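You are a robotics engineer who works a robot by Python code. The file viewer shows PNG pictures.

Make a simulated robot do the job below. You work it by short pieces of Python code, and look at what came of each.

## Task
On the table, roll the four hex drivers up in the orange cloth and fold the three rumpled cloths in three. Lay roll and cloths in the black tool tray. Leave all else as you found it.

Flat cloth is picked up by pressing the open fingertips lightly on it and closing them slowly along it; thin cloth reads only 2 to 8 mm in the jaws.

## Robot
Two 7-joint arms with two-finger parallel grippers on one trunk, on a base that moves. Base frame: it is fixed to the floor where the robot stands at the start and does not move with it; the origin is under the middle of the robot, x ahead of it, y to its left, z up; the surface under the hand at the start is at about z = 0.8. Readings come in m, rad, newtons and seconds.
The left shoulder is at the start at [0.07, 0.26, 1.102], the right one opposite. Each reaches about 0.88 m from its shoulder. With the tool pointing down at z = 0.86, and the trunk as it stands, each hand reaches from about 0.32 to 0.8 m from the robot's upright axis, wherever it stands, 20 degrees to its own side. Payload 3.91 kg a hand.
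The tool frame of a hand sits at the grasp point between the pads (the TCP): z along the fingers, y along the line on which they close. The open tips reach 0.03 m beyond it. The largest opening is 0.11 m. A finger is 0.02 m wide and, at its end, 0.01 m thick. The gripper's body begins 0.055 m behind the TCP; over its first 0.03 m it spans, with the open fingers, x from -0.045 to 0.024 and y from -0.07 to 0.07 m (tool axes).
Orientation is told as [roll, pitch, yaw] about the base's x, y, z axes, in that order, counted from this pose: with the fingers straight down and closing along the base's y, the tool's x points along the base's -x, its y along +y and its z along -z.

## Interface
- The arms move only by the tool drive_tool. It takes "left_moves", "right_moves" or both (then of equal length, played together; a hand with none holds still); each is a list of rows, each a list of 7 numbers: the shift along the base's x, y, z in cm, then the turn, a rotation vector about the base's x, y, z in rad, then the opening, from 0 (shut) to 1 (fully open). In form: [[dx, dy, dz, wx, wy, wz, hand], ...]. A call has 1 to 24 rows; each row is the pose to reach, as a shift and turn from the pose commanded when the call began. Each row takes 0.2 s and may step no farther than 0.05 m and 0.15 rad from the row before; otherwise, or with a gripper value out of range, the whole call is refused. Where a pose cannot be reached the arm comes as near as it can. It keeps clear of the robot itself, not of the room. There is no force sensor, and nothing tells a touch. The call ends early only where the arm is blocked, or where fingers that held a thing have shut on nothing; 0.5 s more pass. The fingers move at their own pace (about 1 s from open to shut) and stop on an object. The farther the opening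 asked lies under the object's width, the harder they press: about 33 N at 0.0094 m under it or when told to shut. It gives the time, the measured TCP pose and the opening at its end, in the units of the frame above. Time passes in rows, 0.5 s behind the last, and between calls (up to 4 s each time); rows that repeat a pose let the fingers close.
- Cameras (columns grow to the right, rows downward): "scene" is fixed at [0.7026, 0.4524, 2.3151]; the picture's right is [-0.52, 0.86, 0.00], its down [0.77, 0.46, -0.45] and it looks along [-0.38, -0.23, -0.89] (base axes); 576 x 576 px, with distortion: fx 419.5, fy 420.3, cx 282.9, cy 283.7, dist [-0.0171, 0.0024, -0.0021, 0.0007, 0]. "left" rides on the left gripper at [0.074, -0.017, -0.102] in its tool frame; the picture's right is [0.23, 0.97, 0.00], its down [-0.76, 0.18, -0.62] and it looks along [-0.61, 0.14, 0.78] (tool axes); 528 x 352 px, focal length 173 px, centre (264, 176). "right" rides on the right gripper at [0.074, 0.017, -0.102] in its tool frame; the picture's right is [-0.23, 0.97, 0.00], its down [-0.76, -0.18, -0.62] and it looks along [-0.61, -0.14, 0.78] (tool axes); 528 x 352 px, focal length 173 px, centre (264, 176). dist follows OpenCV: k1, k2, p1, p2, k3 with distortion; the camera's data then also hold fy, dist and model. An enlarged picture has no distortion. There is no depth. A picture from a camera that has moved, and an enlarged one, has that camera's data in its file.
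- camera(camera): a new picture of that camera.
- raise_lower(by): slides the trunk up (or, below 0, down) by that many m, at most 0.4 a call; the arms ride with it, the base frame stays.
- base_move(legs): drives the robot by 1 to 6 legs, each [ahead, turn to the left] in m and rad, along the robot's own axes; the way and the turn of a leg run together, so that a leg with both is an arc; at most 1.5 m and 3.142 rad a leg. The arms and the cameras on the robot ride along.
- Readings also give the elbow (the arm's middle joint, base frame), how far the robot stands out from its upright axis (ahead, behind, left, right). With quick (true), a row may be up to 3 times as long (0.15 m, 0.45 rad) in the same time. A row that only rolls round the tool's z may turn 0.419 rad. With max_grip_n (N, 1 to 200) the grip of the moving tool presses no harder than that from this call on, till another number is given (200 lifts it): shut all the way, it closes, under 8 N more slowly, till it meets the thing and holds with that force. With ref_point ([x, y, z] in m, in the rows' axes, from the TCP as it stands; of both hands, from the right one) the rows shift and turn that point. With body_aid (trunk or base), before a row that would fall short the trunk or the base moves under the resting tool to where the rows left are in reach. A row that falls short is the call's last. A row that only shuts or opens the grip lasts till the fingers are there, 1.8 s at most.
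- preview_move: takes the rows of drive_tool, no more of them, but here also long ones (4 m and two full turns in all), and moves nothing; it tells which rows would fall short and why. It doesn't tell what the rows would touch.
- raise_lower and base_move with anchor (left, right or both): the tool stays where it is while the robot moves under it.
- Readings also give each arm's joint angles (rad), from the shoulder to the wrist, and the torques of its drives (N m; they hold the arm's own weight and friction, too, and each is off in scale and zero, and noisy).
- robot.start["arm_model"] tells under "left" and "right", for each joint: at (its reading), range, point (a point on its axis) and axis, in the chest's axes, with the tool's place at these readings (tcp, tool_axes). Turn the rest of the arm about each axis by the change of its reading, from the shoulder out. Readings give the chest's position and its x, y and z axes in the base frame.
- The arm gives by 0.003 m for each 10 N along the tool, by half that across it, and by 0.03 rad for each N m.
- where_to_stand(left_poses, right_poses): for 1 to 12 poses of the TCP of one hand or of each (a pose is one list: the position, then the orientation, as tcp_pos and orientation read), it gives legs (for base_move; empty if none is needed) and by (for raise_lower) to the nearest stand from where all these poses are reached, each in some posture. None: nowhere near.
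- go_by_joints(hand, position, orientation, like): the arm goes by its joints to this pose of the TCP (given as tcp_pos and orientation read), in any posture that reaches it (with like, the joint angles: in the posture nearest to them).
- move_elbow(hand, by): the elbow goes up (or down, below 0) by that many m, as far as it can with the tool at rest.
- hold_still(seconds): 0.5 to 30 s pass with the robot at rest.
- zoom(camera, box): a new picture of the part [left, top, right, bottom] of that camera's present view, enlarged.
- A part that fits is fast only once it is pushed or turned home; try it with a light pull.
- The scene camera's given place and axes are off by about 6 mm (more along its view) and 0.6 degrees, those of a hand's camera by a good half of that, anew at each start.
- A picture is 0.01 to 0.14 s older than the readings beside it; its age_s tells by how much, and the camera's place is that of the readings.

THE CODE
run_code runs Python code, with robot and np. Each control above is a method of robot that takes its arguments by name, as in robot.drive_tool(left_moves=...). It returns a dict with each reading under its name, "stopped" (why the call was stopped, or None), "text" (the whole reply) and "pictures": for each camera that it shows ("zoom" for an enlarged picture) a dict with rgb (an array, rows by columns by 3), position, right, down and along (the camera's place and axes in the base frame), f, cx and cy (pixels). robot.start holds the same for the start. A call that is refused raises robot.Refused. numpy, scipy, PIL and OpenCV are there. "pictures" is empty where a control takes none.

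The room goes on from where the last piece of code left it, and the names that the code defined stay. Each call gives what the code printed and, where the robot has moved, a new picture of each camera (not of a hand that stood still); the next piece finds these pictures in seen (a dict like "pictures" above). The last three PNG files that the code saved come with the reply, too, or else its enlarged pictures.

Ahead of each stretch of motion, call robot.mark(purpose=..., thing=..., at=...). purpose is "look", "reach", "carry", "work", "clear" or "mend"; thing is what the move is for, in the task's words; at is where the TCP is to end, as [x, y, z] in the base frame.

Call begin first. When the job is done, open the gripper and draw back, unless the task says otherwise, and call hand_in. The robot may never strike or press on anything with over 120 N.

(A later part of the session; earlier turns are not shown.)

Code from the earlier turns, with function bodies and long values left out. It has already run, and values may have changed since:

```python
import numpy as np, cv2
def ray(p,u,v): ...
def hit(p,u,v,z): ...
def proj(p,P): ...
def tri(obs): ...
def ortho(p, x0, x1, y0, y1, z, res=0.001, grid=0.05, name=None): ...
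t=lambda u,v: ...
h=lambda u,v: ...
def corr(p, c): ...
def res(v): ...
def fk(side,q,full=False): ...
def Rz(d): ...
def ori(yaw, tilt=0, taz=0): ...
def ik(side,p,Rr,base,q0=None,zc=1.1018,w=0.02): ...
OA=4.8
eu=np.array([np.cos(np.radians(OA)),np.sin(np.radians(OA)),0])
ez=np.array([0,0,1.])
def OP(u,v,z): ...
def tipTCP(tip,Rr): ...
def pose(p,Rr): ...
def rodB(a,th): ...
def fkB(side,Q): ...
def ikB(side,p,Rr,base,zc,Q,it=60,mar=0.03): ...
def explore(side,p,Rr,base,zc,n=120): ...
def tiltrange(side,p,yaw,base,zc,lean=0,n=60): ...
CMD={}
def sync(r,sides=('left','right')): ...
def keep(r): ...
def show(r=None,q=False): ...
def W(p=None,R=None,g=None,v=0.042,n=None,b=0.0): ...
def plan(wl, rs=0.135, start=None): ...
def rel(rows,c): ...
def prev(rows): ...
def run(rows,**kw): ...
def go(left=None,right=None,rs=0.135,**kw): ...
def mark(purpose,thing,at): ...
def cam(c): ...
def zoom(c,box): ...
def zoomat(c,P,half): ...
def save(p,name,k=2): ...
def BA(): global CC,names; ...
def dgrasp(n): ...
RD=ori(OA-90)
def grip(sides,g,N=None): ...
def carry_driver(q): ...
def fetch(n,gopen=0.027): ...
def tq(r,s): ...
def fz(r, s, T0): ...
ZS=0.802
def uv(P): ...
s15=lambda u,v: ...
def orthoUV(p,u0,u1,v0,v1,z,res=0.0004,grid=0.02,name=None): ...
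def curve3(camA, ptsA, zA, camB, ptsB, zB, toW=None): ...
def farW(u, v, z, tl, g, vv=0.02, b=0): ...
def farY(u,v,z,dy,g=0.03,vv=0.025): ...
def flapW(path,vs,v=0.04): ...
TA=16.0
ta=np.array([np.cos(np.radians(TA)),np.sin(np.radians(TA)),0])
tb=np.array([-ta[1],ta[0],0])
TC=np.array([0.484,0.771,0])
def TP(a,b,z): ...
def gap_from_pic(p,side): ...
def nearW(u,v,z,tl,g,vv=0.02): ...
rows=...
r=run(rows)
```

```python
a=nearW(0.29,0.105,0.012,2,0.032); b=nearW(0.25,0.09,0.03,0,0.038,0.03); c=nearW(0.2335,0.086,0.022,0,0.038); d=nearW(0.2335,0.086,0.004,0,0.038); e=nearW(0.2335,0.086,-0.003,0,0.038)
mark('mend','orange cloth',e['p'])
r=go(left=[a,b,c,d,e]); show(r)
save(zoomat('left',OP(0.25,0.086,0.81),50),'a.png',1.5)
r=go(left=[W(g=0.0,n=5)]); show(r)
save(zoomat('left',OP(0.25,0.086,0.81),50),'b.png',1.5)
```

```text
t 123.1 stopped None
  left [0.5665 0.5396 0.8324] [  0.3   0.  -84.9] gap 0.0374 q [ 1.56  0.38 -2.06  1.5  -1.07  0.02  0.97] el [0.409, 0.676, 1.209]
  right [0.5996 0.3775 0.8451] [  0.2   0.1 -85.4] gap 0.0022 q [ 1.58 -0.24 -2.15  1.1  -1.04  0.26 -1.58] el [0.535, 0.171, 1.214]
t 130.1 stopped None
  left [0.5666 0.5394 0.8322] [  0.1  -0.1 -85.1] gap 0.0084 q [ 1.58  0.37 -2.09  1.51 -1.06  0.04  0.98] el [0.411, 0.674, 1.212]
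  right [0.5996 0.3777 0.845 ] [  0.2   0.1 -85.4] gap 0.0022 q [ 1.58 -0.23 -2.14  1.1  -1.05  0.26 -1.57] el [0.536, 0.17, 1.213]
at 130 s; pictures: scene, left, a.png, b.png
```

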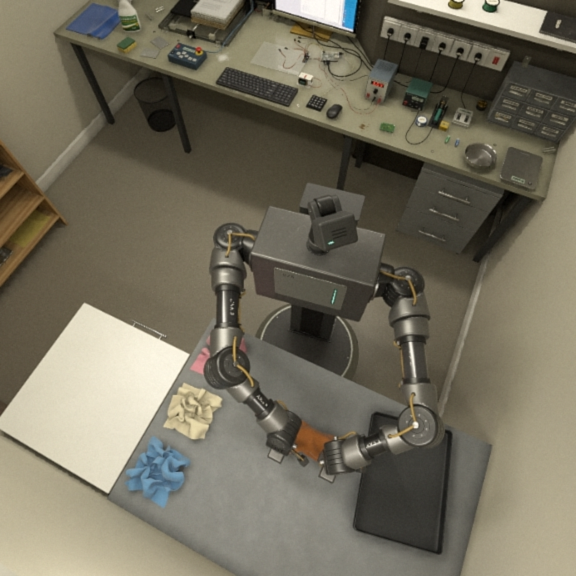

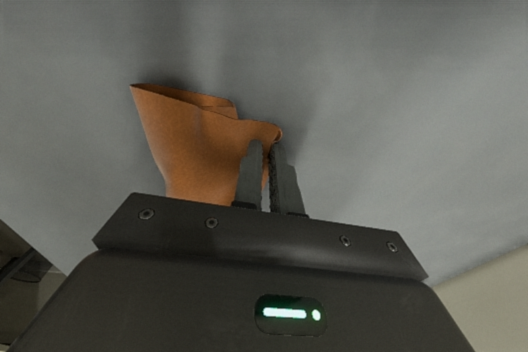

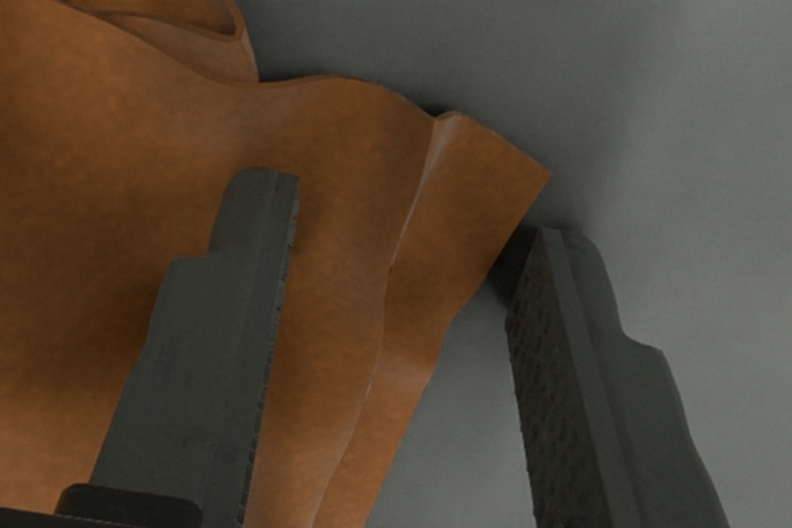

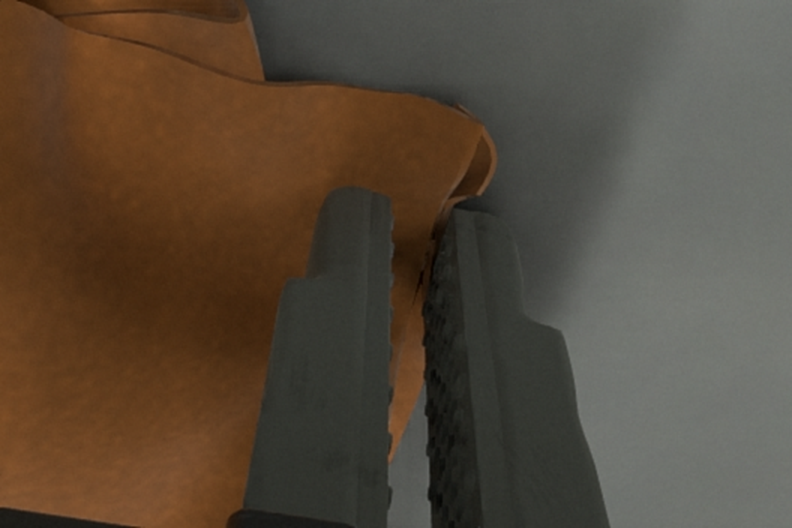

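```python
rows=plan({'left':[W(OP(0.262,0.094,0.8312),v=0.008),W(OP(0.279,0.104,0.8312),v=0.008)],'right':[W(OP(0.274,-0.081,0.842)),W(OP(0.277,-0.084,0.839))]})
mark('mend','orange cloth',rows['left'][-1][0])
r=run(rows); show(r)
orthoUV(cam('left'),0.12,0.34,-0.02,0.15,0.804,0.00028,name='a.png')
orthoUV(cam('right'),0.12,0.34,-0.15,0.05,0.81,0.0003,name='b.png')
orthoUV(zoomat('scene',OP(0.2,0,0.81),52),0.1,0.34,-0.15,0.15,0.805,0.0003,name='c.png');
```

```text
t 131.5 stopped None
  left [0.5911 0.5578 0.8329] [ -0.1  -0.5 -85.3] gap 0.0022 q [ 1.57  0.35 -2.1   1.37 -1.05  0.11  0.88] el [0.414, 0.669, 1.211]
  right [0.6048 0.3732 0.84  ] [  0.2   0.3 -85.4] gap 0.0022 q [ 1.58 -0.22 -2.15  1.1  -1.04  0.26 -1.59] el [0.538, 0.167, 1.21]
at 132 s; pictures: scene, right, left, a.png, b.png, c.png
```

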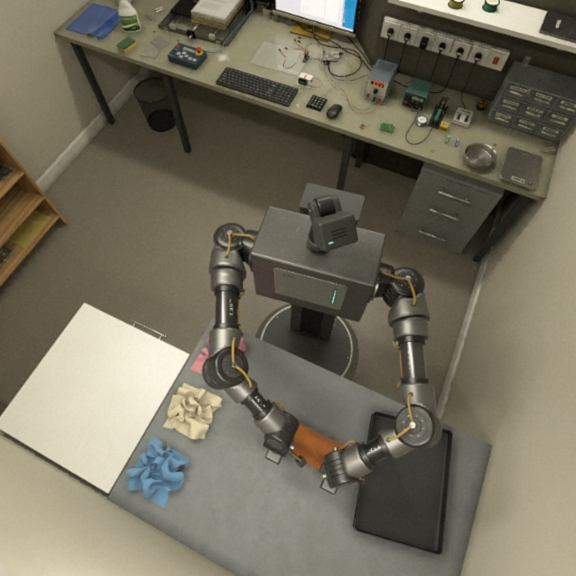

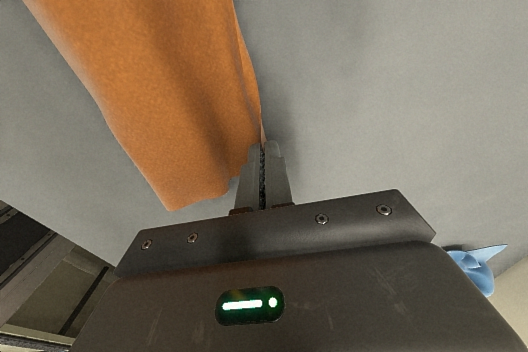

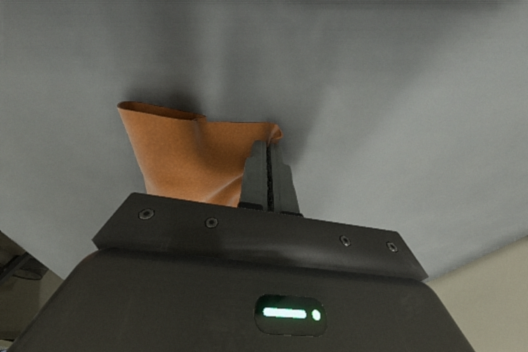

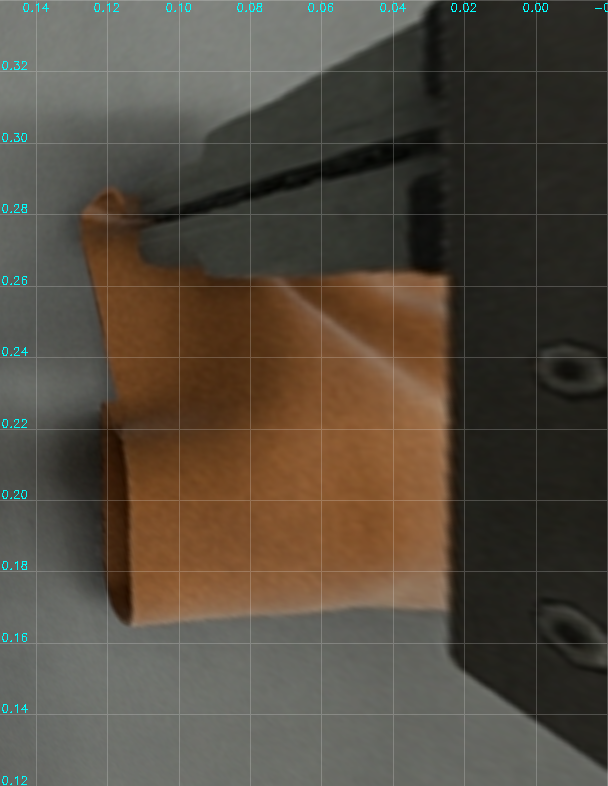

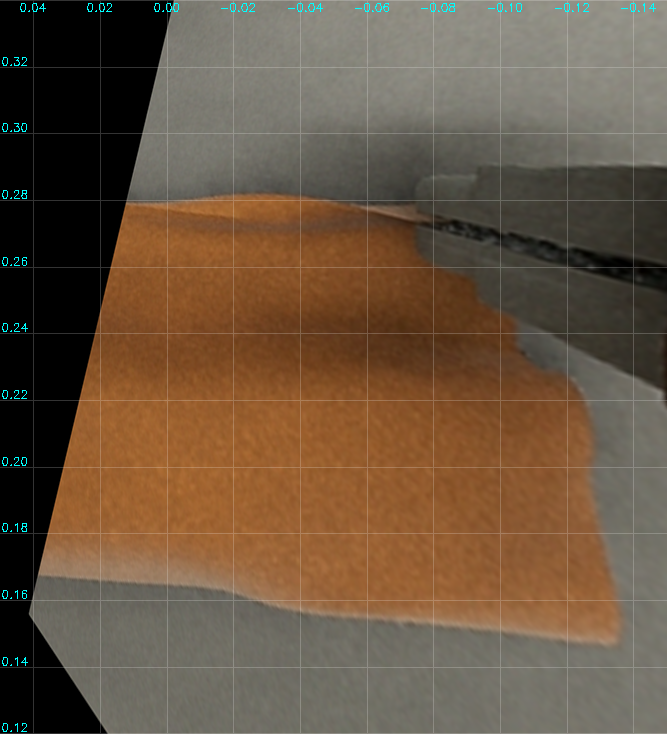

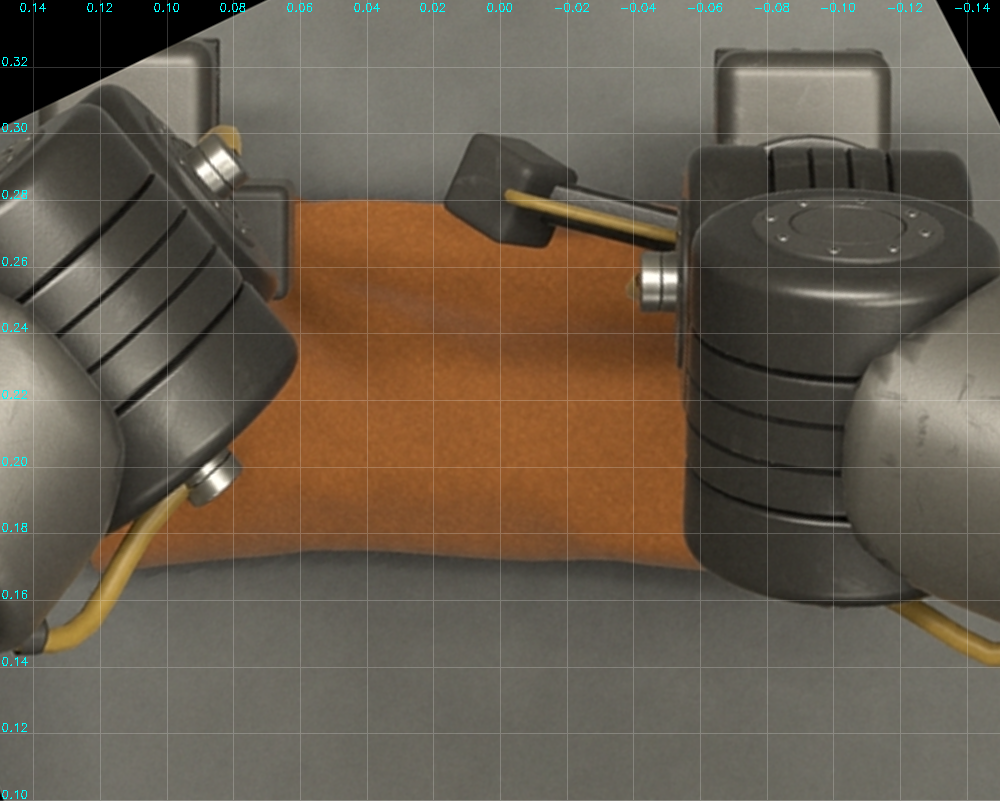

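```python
VS={'left':0.102,'right':-0.084}
rows0=plan({'left':[W(OP(0.279,0.102,0.836),n=1)],'right':[W()]})
mark('clear','orange cloth',OP(0.31,0.1,0.87))
run(rows0)
r=grip(['left','right'],0.024)
rows=plan(flapW([(0.293,0.005,3),(0.308,0.005,6),(0.319,0.008,9),(0.312,0.04,9)],VS,0.035))
prev(rows)
save(zoomat('left',OP(0.27,0.1,0.81),60),'a.png',1.5); save(zoomat('right',OP(0.27,-0.06,0.81),80),'b.png',1.5)
```

```text
gap [0.0241, 0.0242]
rows 4 | every row is in reach
at 133 s; pictures: scene, right, left, a.png, b.png
```

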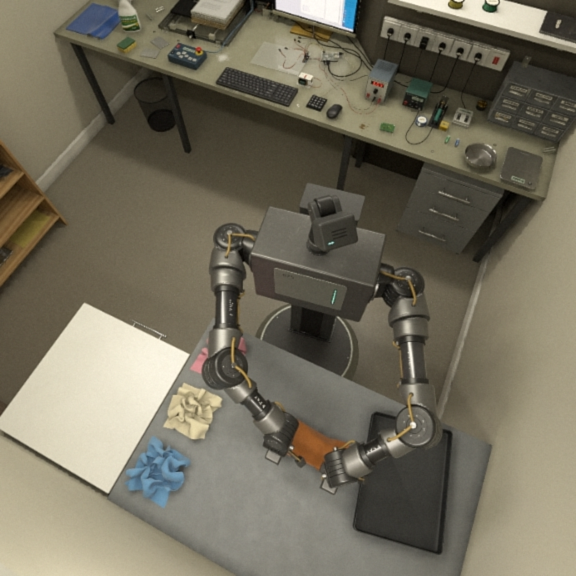

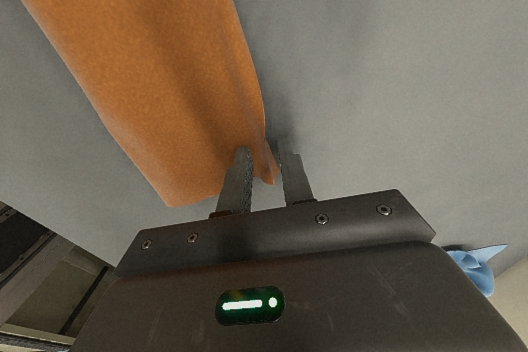

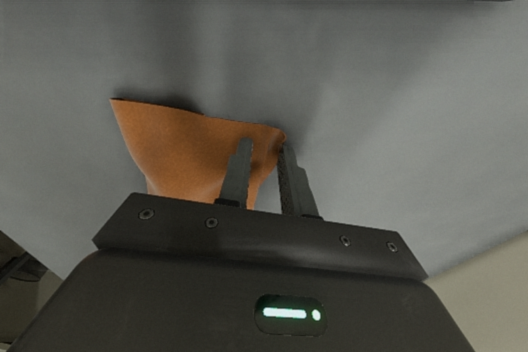

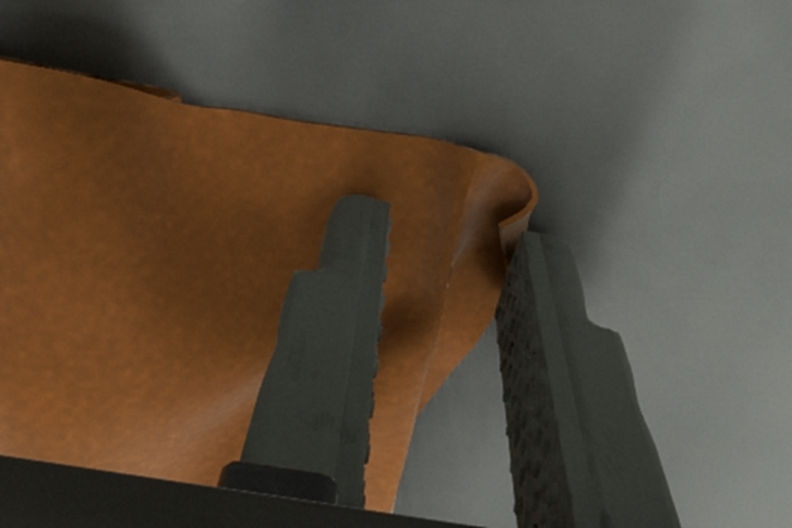

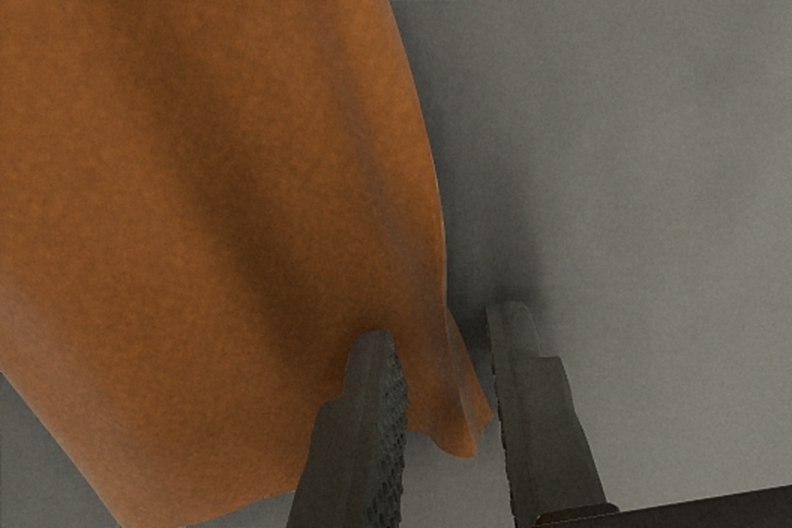

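```python
r=run(rows); show(r)
save(zoomat('left',OP(0.25,0.09,0.81),70),'a.png',1.5); save(zoomat('right',OP(0.26,-0.06,0.81),80),'b.png',1.5)
orthoUV(zoomat('scene',OP(0.2,0,0.81),52),0.1,0.34,-0.15,0.15,0.805,0.0003,name='c.png');
```

```text
t 135.0 stopped None
  left [0.6198 0.5599 0.8723] [  9.    0.2 -85.2] gap 0.0241 q [ 1.65  0.39 -2.08  1.46 -1.01 -0.01  0.92] el [0.407, 0.681, 1.237]
  right [0.6352 0.3743 0.8722] [  9.    0.2 -85.3] gap 0.0242 q [ 1.63 -0.2  -2.1   1.15 -1.09  0.11 -1.58] el [0.542, 0.16, 1.23]
at 135 s; pictures: scene, right, left, a.png, b.png, c.png
```

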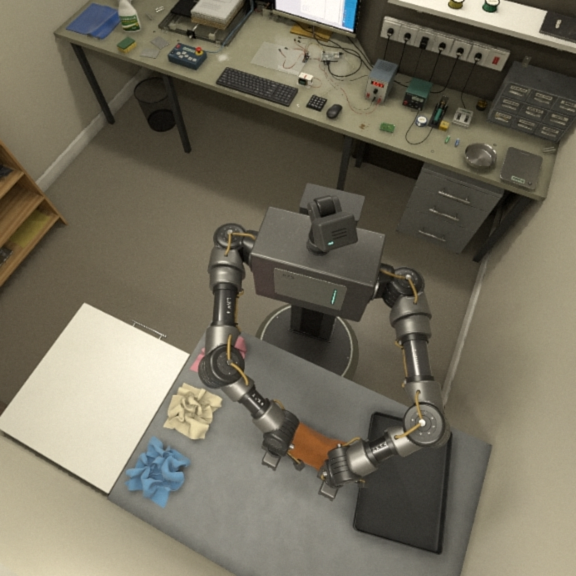

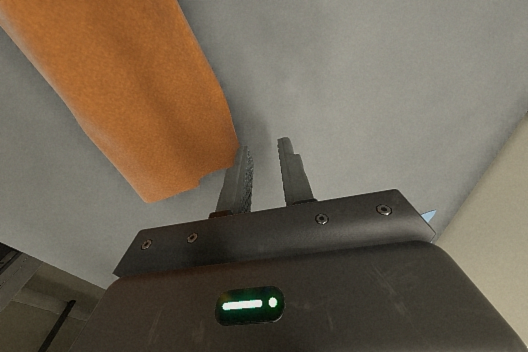

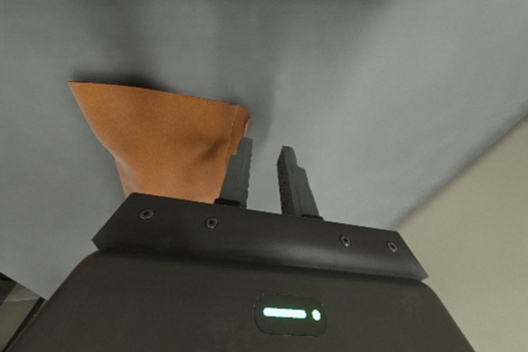

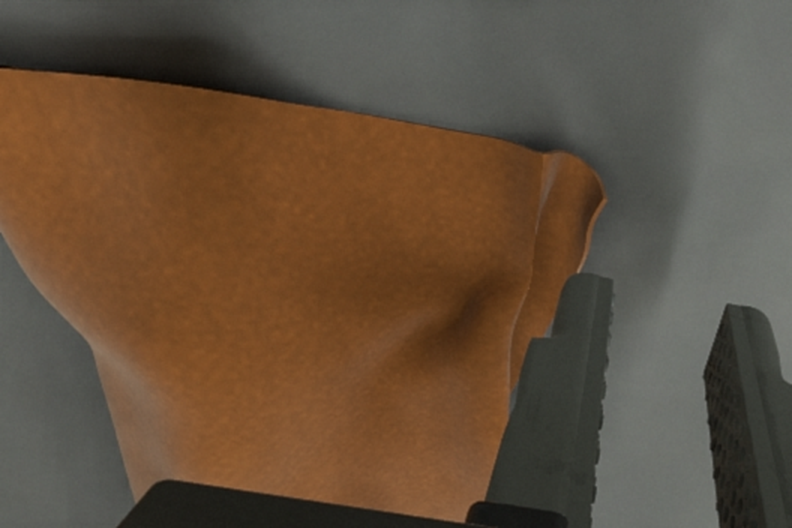

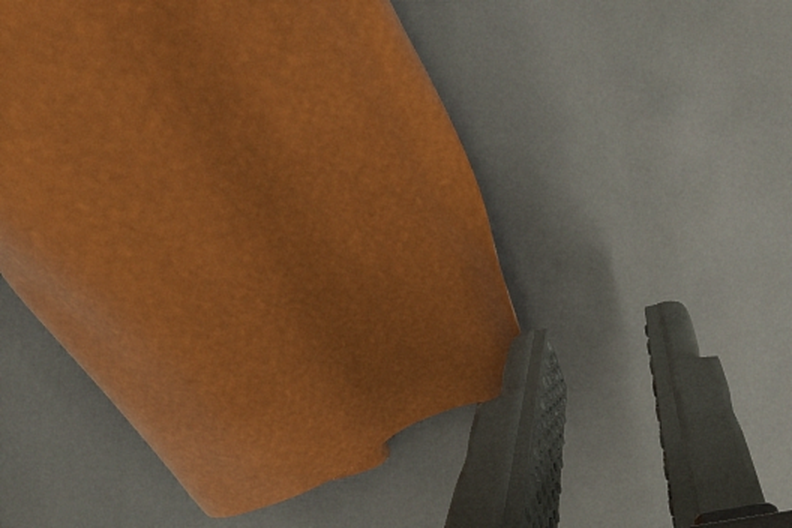

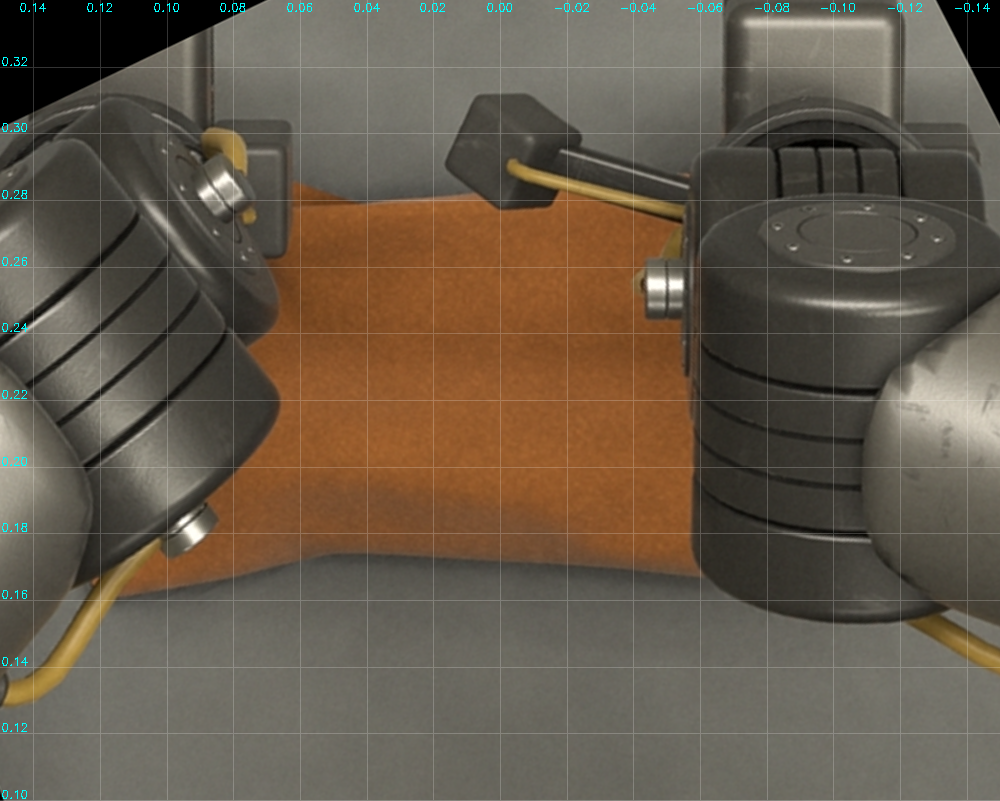

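```python
pg=OP(0.203,0.016,0.834)
rows=plan({'left':[W(OP(0.27,0.08,0.895),RD,0.05),W(pg+[0,0,0.058],g=0.088,b=0.005),W(pg+[0,0,0.008],v=0.02),W(pg)],
           'right':[W(OP(0.27,-0.135,0.905),ori(-72),0.04),W([0.50,0.21,0.945],ori(-35),0.05),W([0.445,0.165,0.955],ori(-2)),W([0.44,0.16,0.955],ori(4))]})
prev(rows)
mark('reach','roll',pg)
r=run(rows); show(r)
r=grip(['left'],0.036,200)
save(zoomat('left',OP(0.2,0.04,0.82),110),'b.png',1.5); save(zoomat('right',OP(0.21,-0.04,0.81),55),'c.png',1.5)
```

```text
rows 14 | every row is in reach
t 138.7 stopped None
  left [0.5235 0.4662 0.8347] [  0.2  -0.1 -85.2] gap 0.0882 q [ 1.55  0.3  -2.02  1.72 -1.12 -0.08  1.24] el [0.424, 0.651, 1.206]
  right [0.4389 0.1593 0.9558] [0.1 0.2 3.9] gap 0.0484 q [ 1.89  0.23 -2.02  2.45 -1.09 -0.07 -2.41] el [0.575, 0.002, 1.3319]
gap [0.0371]
at 140 s; pictures: scene, right, left, b.png, c.png
```

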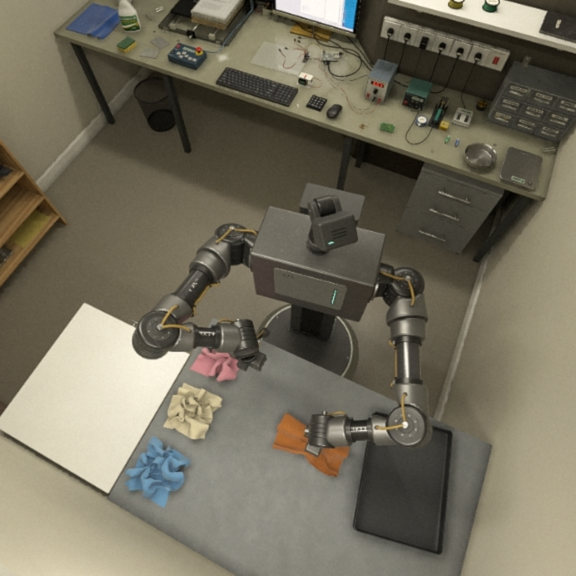

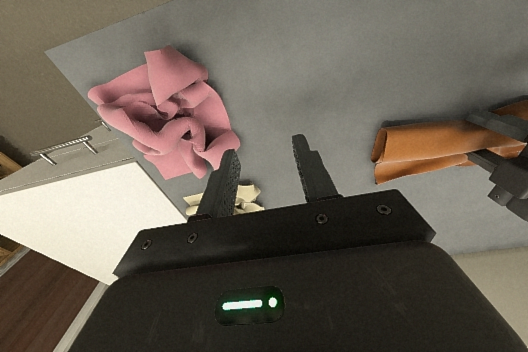

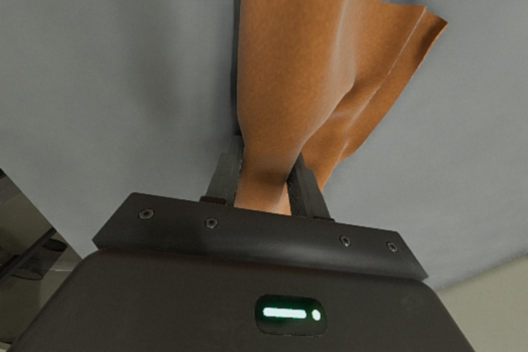

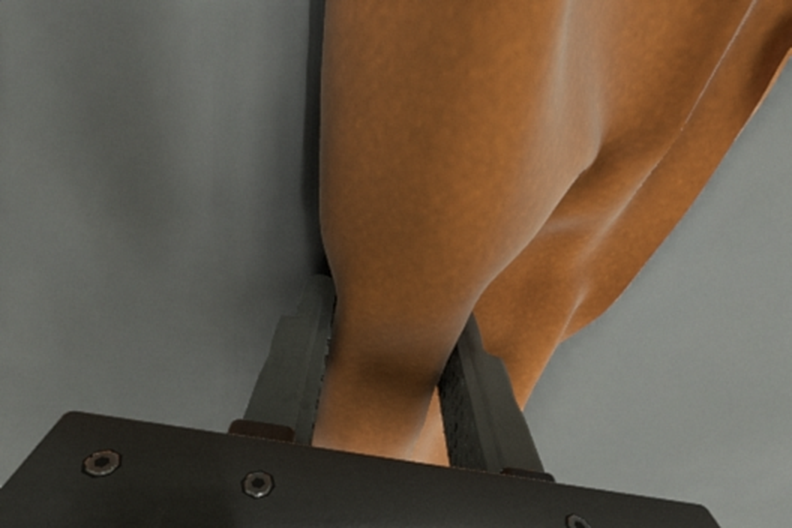

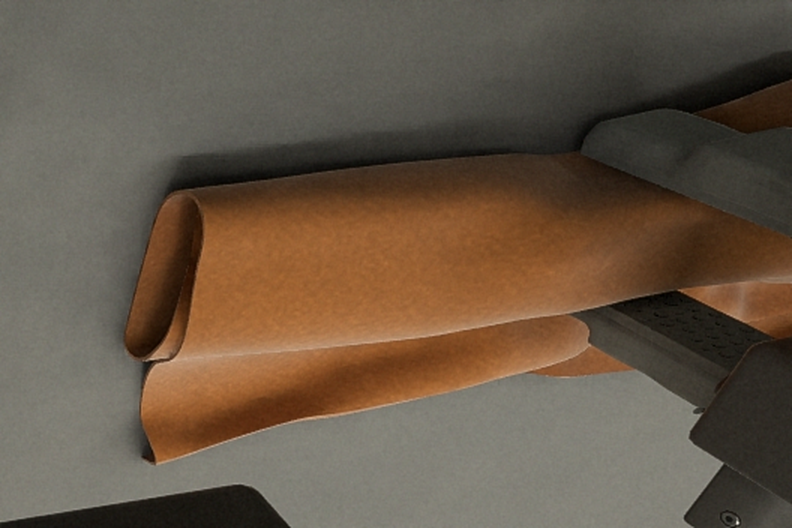

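```python
r=grip(['left'],0.026)
mark('carry','roll',TP(0.13,0.016,0.84))
r=go(left=[W(pg+[0,0,0.003]),W(pg+[0,0,0.007]),W(pg+[0,0,0.012]),W(pg+[0,0,0.018])]); show(r)
save(zoomat('left',OP(0.2,0.04,0.83),110),'b.png',1.5); save(zoomat('right',OP(0.21,-0.04,0.82),55),'c.png',1.5)
```

```text
gap [0.0353]
t 141.8 stopped None
  left [0.5235 0.466  0.8527] [ -0.1   0.1 -85.1] gap 0.0336 q [ 1.6   0.3  -2.03  1.75 -1.13 -0.05  1.27] el [0.424, 0.651, 1.222]
  right [0.4389 0.1594 0.9559] [0.1 0.2 3.9] gap 0.0484 q [ 1.9   0.23 -2.02  2.45 -1.09 -0.06 -2.41] el [0.574, 0.0021, 1.332]
at 142 s; pictures: scene, left, b.png, c.png
```

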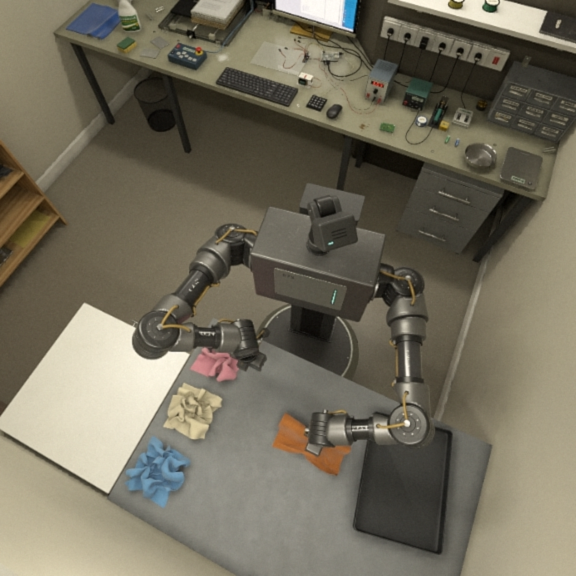

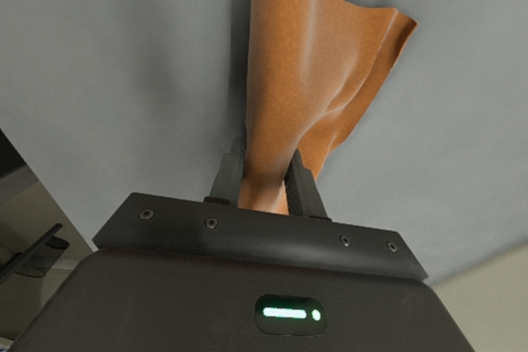

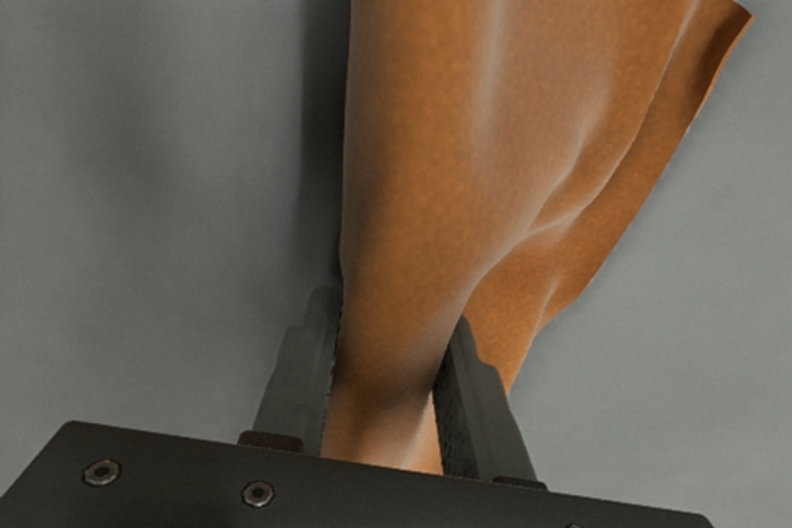

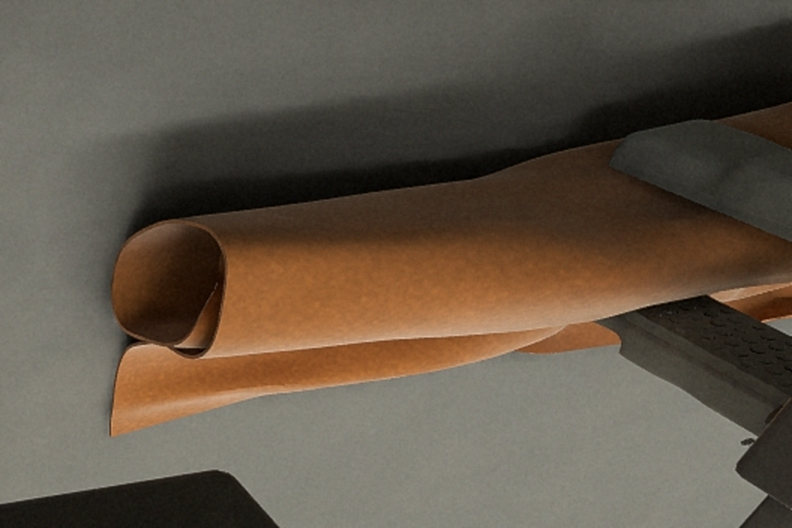

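```python
r=go(left=[W(pg+[0,0,0.026]),W(pg+[0,0,0.04]),W(pg+[0,0,0.10],v=0.02)]); show(r)
save(zoomat('left',OP(0.2,0.04,0.91),130),'b.png',1.5); save(zoomat('right',OP(0.21,-0.02,0.89),70),'c.png',1.8)
orthoUV(zoomat('scene',OP(0.2,0,0.9),52),0.1,0.3,-0.15,0.15,0.91,0.0003,name='a.png');
```

```text
t 143.2 stopped None
  left [0.5232 0.4656 0.935 ] [ -0.1   0.1 -85.1] gap 0.0336 q [ 1.74  0.34 -1.94  1.85 -1.23  0.08  1.34] el [0.415, 0.66, 1.277]
  right [0.4387 0.1593 0.9558] [0.1 0.1 3.9] gap 0.0484 q [ 1.9   0.23 -2.02  2.45 -1.09 -0.06 -2.41] el [0.574, 0.0021, 1.332]
at 145 s; pictures: scene, left, b.png, c.png, a.png
```

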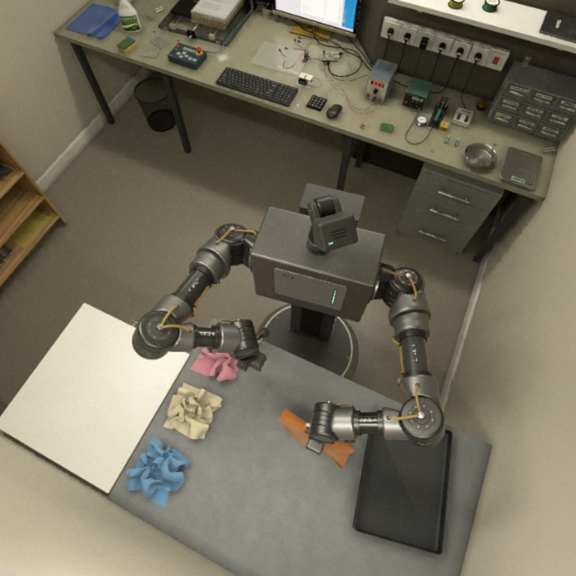

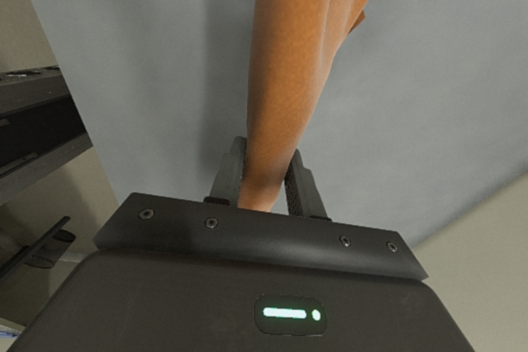

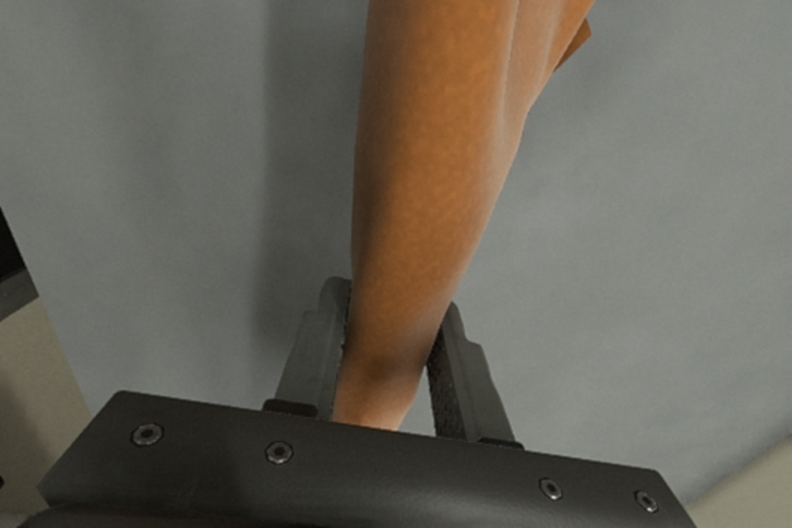

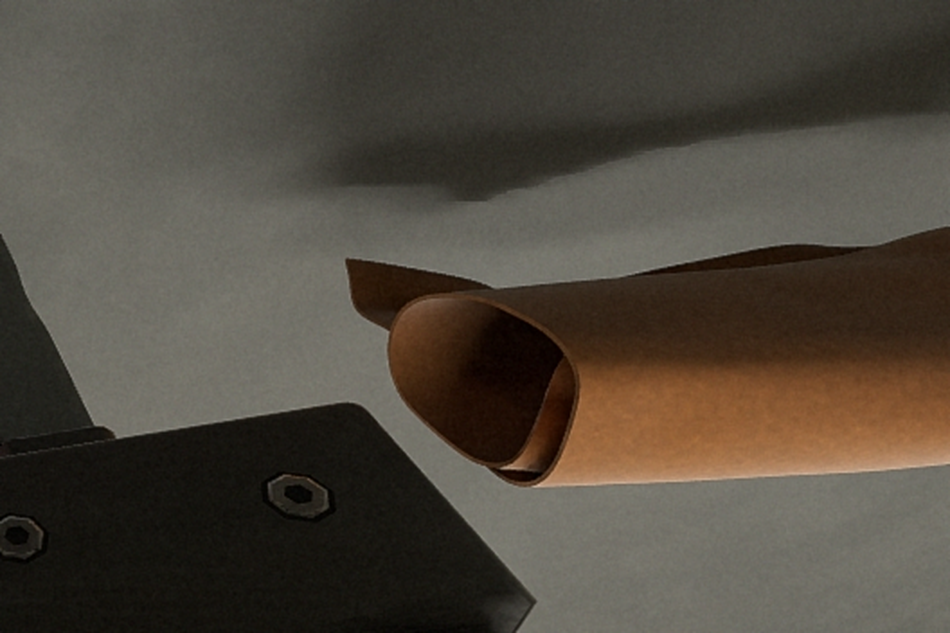

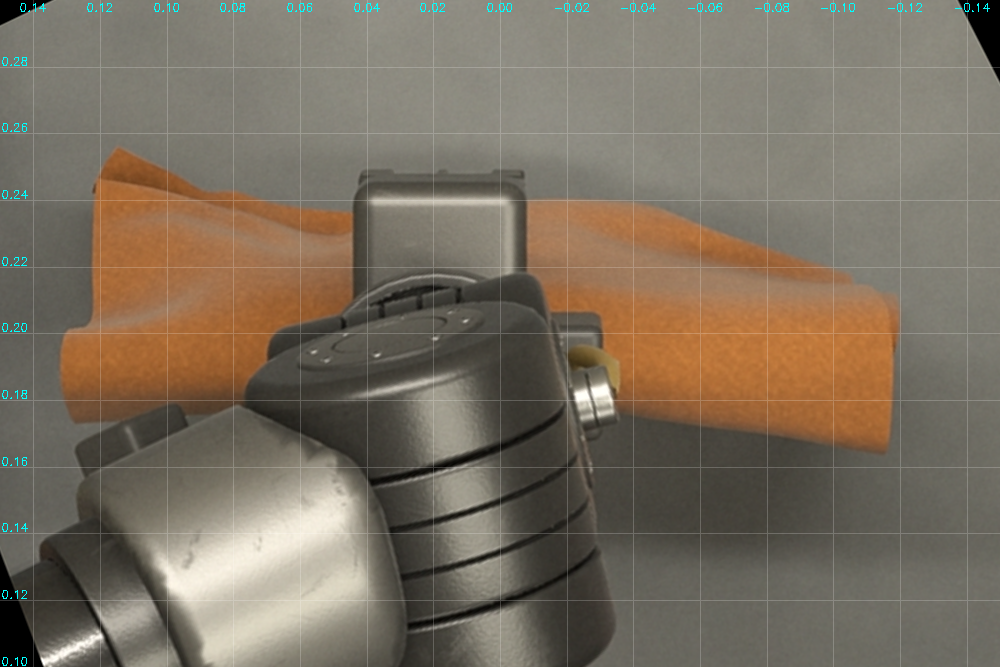

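```python
RT=ori(TA-90)
rows=plan({'left':[W(pg+[0,0.012,0.11],v=0.015),W(TP(0.02,-0.03,0.945),RT,v=0.032),W(TP(0.02,0.011,0.935),v=0.02),W(TP(0.025,0.011,0.895),v=0.02)]})
prev(rows)
prev(plan({'left':[W(TP(0.13,0.011,0.843),RT)]}))
mark('carry','roll',TP(0.13,0.011,0.843))
r=run(rows); show(r)
def orthoT(p,a0,a1,b0,b1,z,res=0.0004,grid=0.02,name=None):
    q=dict(p); M=np.stack([ta,tb,ez]); q['position']=M@(np.array(p['position'])-TC)
    for k in ('right','down','along'): q[k]=M@np.array(p[k])
    return ortho(q,a0,a1,b0,b1,z,res,grid,name)
orthoT(zoomat('scene',TP(0,0,0.83),80),-0.2,0.2,-0.16,0.16,0.85,0.0004,name='a.png')
save(cam('left'),'b.png',2); save(zoomat('right',TP(0.02,-0.05,0.84),35),'c.png',1.5)
```

```text
rows 17 | every row is in reach
rows 9 | every row is in reach
t 148.6 stopped None
  left [0.5045 0.7889 0.8957] [  0.    0.  -74.2] gap 0.0336 q [ 1.74  0.84 -2.17  1.42 -1.12  0.18  0.62] el [0.286, 0.8, 1.255]
  right [0.4384 0.1596 0.956 ] [0.1 0.2 3.9] gap 0.0484 q [ 1.9   0.23 -2.02  2.45 -1.09 -0.07 -2.4 ] el [0.574, 0.003, 1.332]
at 149 s; pictures: scene, left, a.png, b.png, c.png
```

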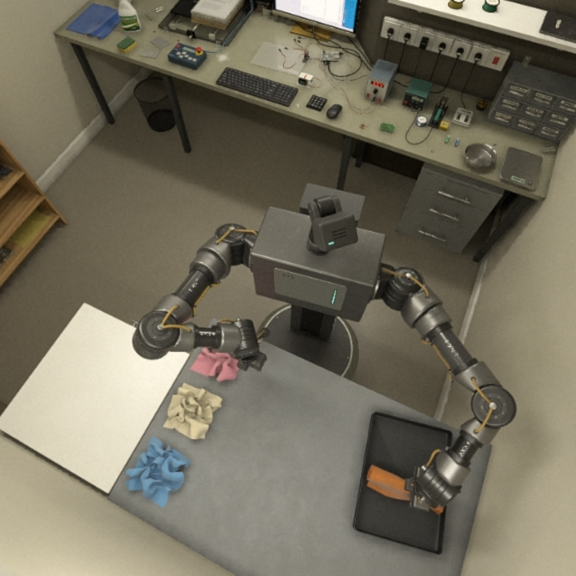

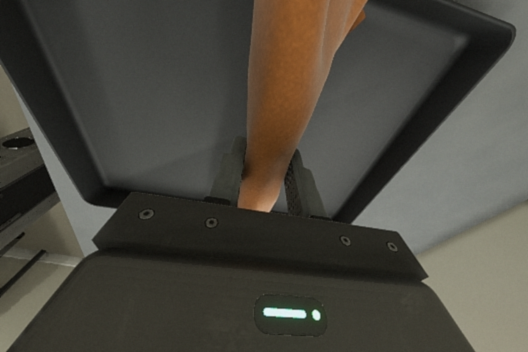

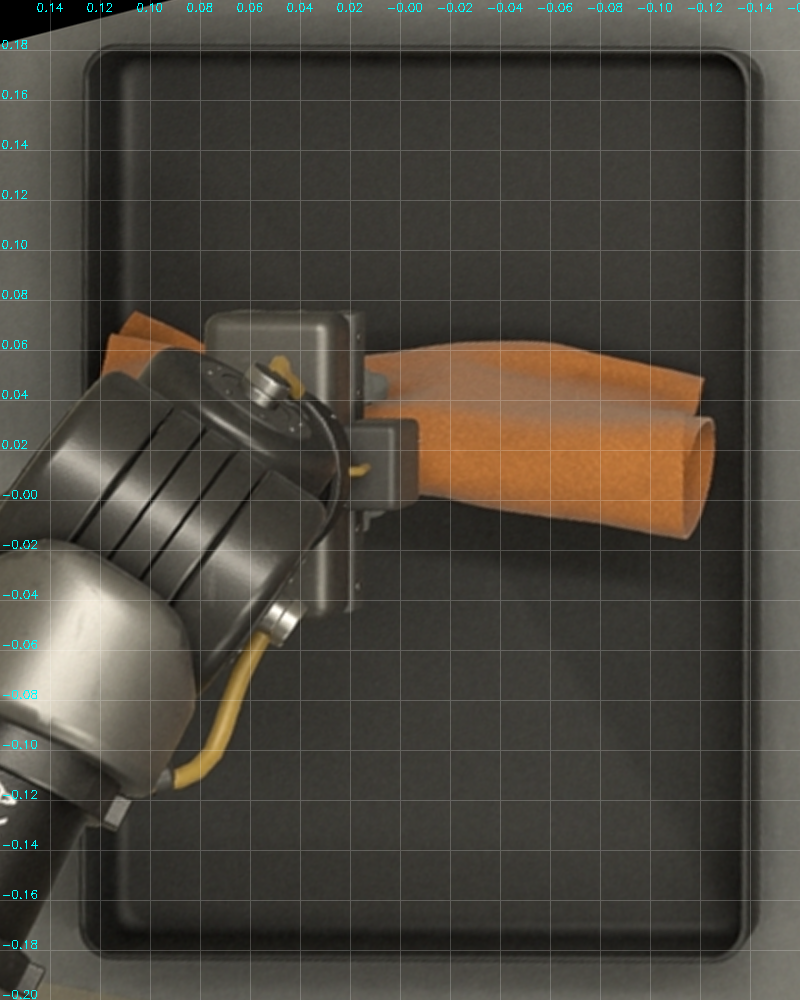

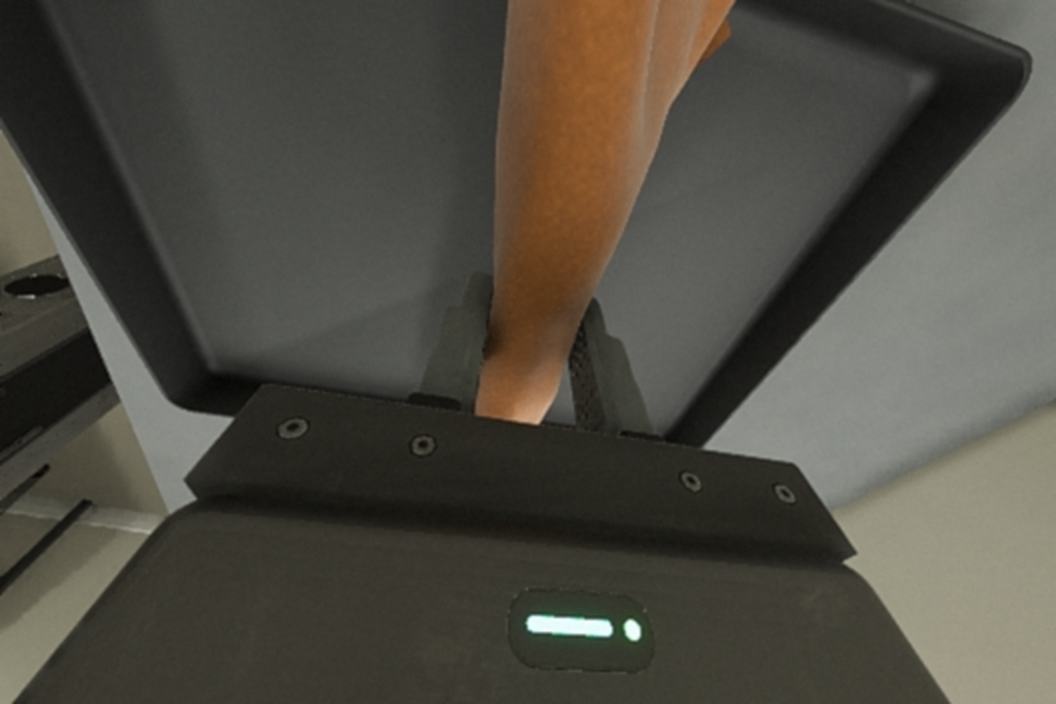

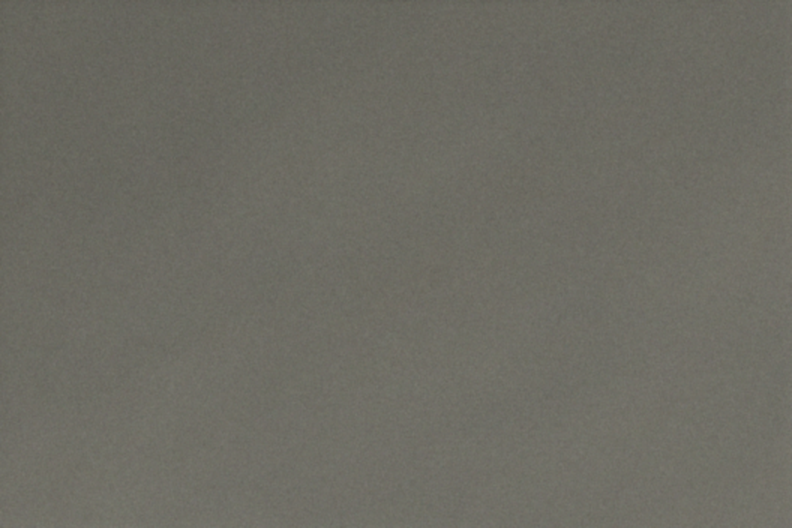

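```python
def trayW(a,z,tl,b=0.008,v=0.02):
    Rr=ori(TA-90,tl,TA); return W(tipTCP(TP(a,b,z),Rr),Rr,v=v)
rows=plan({'left':[trayW(0.02,0.852,-24),trayW(0.03,0.838,-24),trayW(0.07,0.828,-18),trayW(0.10,0.822,-8)]})
prev(rows)
r=run(rows); show(r)
orthoT(zoomat('scene',TP(0.05,0,0.83),70),-0.05,0.2,-0.16,0.16,0.83,0.00035,name='a.png')
save(cam('left'),'b.png',2)
```

```text
rows 9 | left hand would fall short: row 5, 6, 7, 8 (row 5: joint 3 at its end (1 is at the shoulder); short by 0.017 m and 0.017 rad; another posture of the arm reaches the last pose; with body_aid the robot looks for a place from which the rows are in reach)
OFF left 0.0793 0.263
time_s: 150.5
left_tcp_pos: [0.5104, 0.787, 0.8791]
left_orientation: [-0.403, 0.0, -1.293]
left_finger_gap: 0.0334
left_joint angles: [1.555, 0.367, -2.557, 0.6, -1.405, 0.899, 0.159]
left_joint torques: [25.65, -0.06, 1.95, -4.58, -0.63, -0.15, -0.03]
left_elbow: [0.406, 0.68, 1.194]
left hand out of reach, approached as far as the arm can: row 5 (row 5: joint 3 at its end (1 is at the shoulder); short by 0.017 m and 0.017 rad)
right_tcp_pos: [0.4375, 0.1602, 0.9564]
right_orientation: [0.0, 0.002, 0.068]
right_finger_gap: 0.0484
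right_joint angles: [1.895, 0.229, -2.018, 2.45, -1.089, -0.066, -2.405]
right_joint torques: [15.44, 1.14, 5.52, 1.12, 0.05, 0.13, 0.17]
right_elbow: [0.574, 0.003, 1.332]
left joints allow a turn about the tool's z of: [3.142, -2.793]
trunk travel left (down, up): [-0.735, 0.205]
robot x, y, heading: [0.0819, 0.2089, 0.241]
stands out: [0.7, 0.28, 0.56, 0.4]
chest position: [0.08, 0.2097, 1.2253]
chest axes: [[0.9706, 0.2409, 0.0005], [-0.2409, 0.9706, -0.0009], [-0.0007, 0.0008, 1.0]]
Traceback (most recent call last):
  File "code65", line 6, in <module>
    r=run(rows); show(r)
  File "code10", line 62, in run
    print(r['text']); sync(r,list(rows)); raise RuntimeError('move fell short')
                                          ^^^^^^^^^^^^^^^^^^^^^^^^^^^^^^^^^^^^^
RuntimeError: move fell short
at 151 s; pictures: scene, left
```

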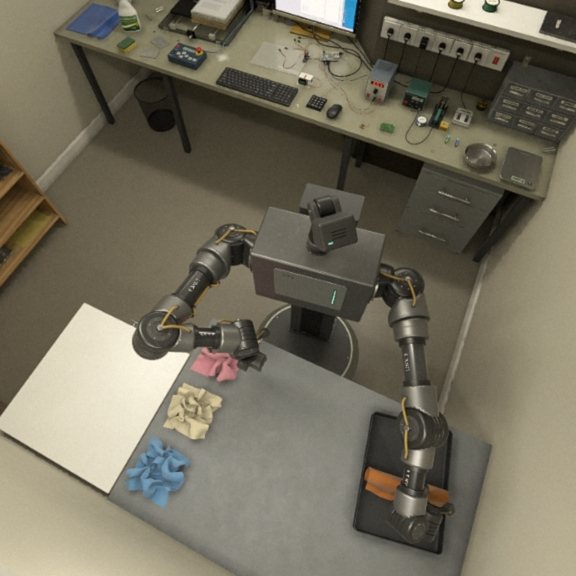

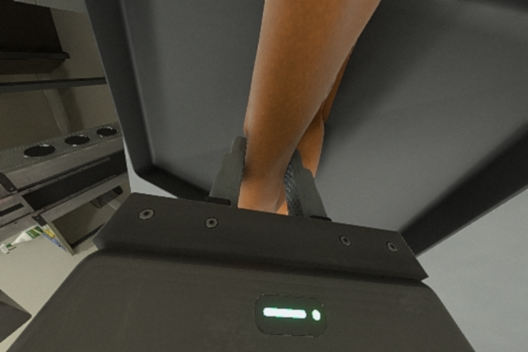

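```python
CMD['left'][2]=0.026
def safe(rows,**kw):
    r=prev(rows)
    assert 'every row is in reach' in r['text'], 'not in reach'
    return run(rows,**kw)
rows=plan({'left':[trayW(0.028,0.839,-14),trayW(0.062,0.829,-7),trayW(0.098,0.822,0)]})
r=safe(rows); show(r)
orthoT(zoomat('scene',TP(0.05,0,0.83),70),-0.05,0.2,-0.16,0.16,0.83,0.00035,name='a.png')
save(cam('left'),'b.png',2)
```

```text
rows 6 | every row is in reach
t 152.6 stopped None
  left [0.5766 0.8053 0.8515] [ -0.2   0.  -74. ] gap 0.0331 q [ 1.54  0.59 -2.1   0.84 -1.13  0.33  0.38] el [0.36, 0.739, 1.2]
  right [0.4385 0.1597 0.9559] [0.  0.2 3.9] gap 0.0484 q [ 1.89  0.23 -2.02  2.45 -1.09 -0.07 -2.41] el [0.575, 0.003, 1.332]
at 153 s; pictures: scene, left, a.png, b.png
```

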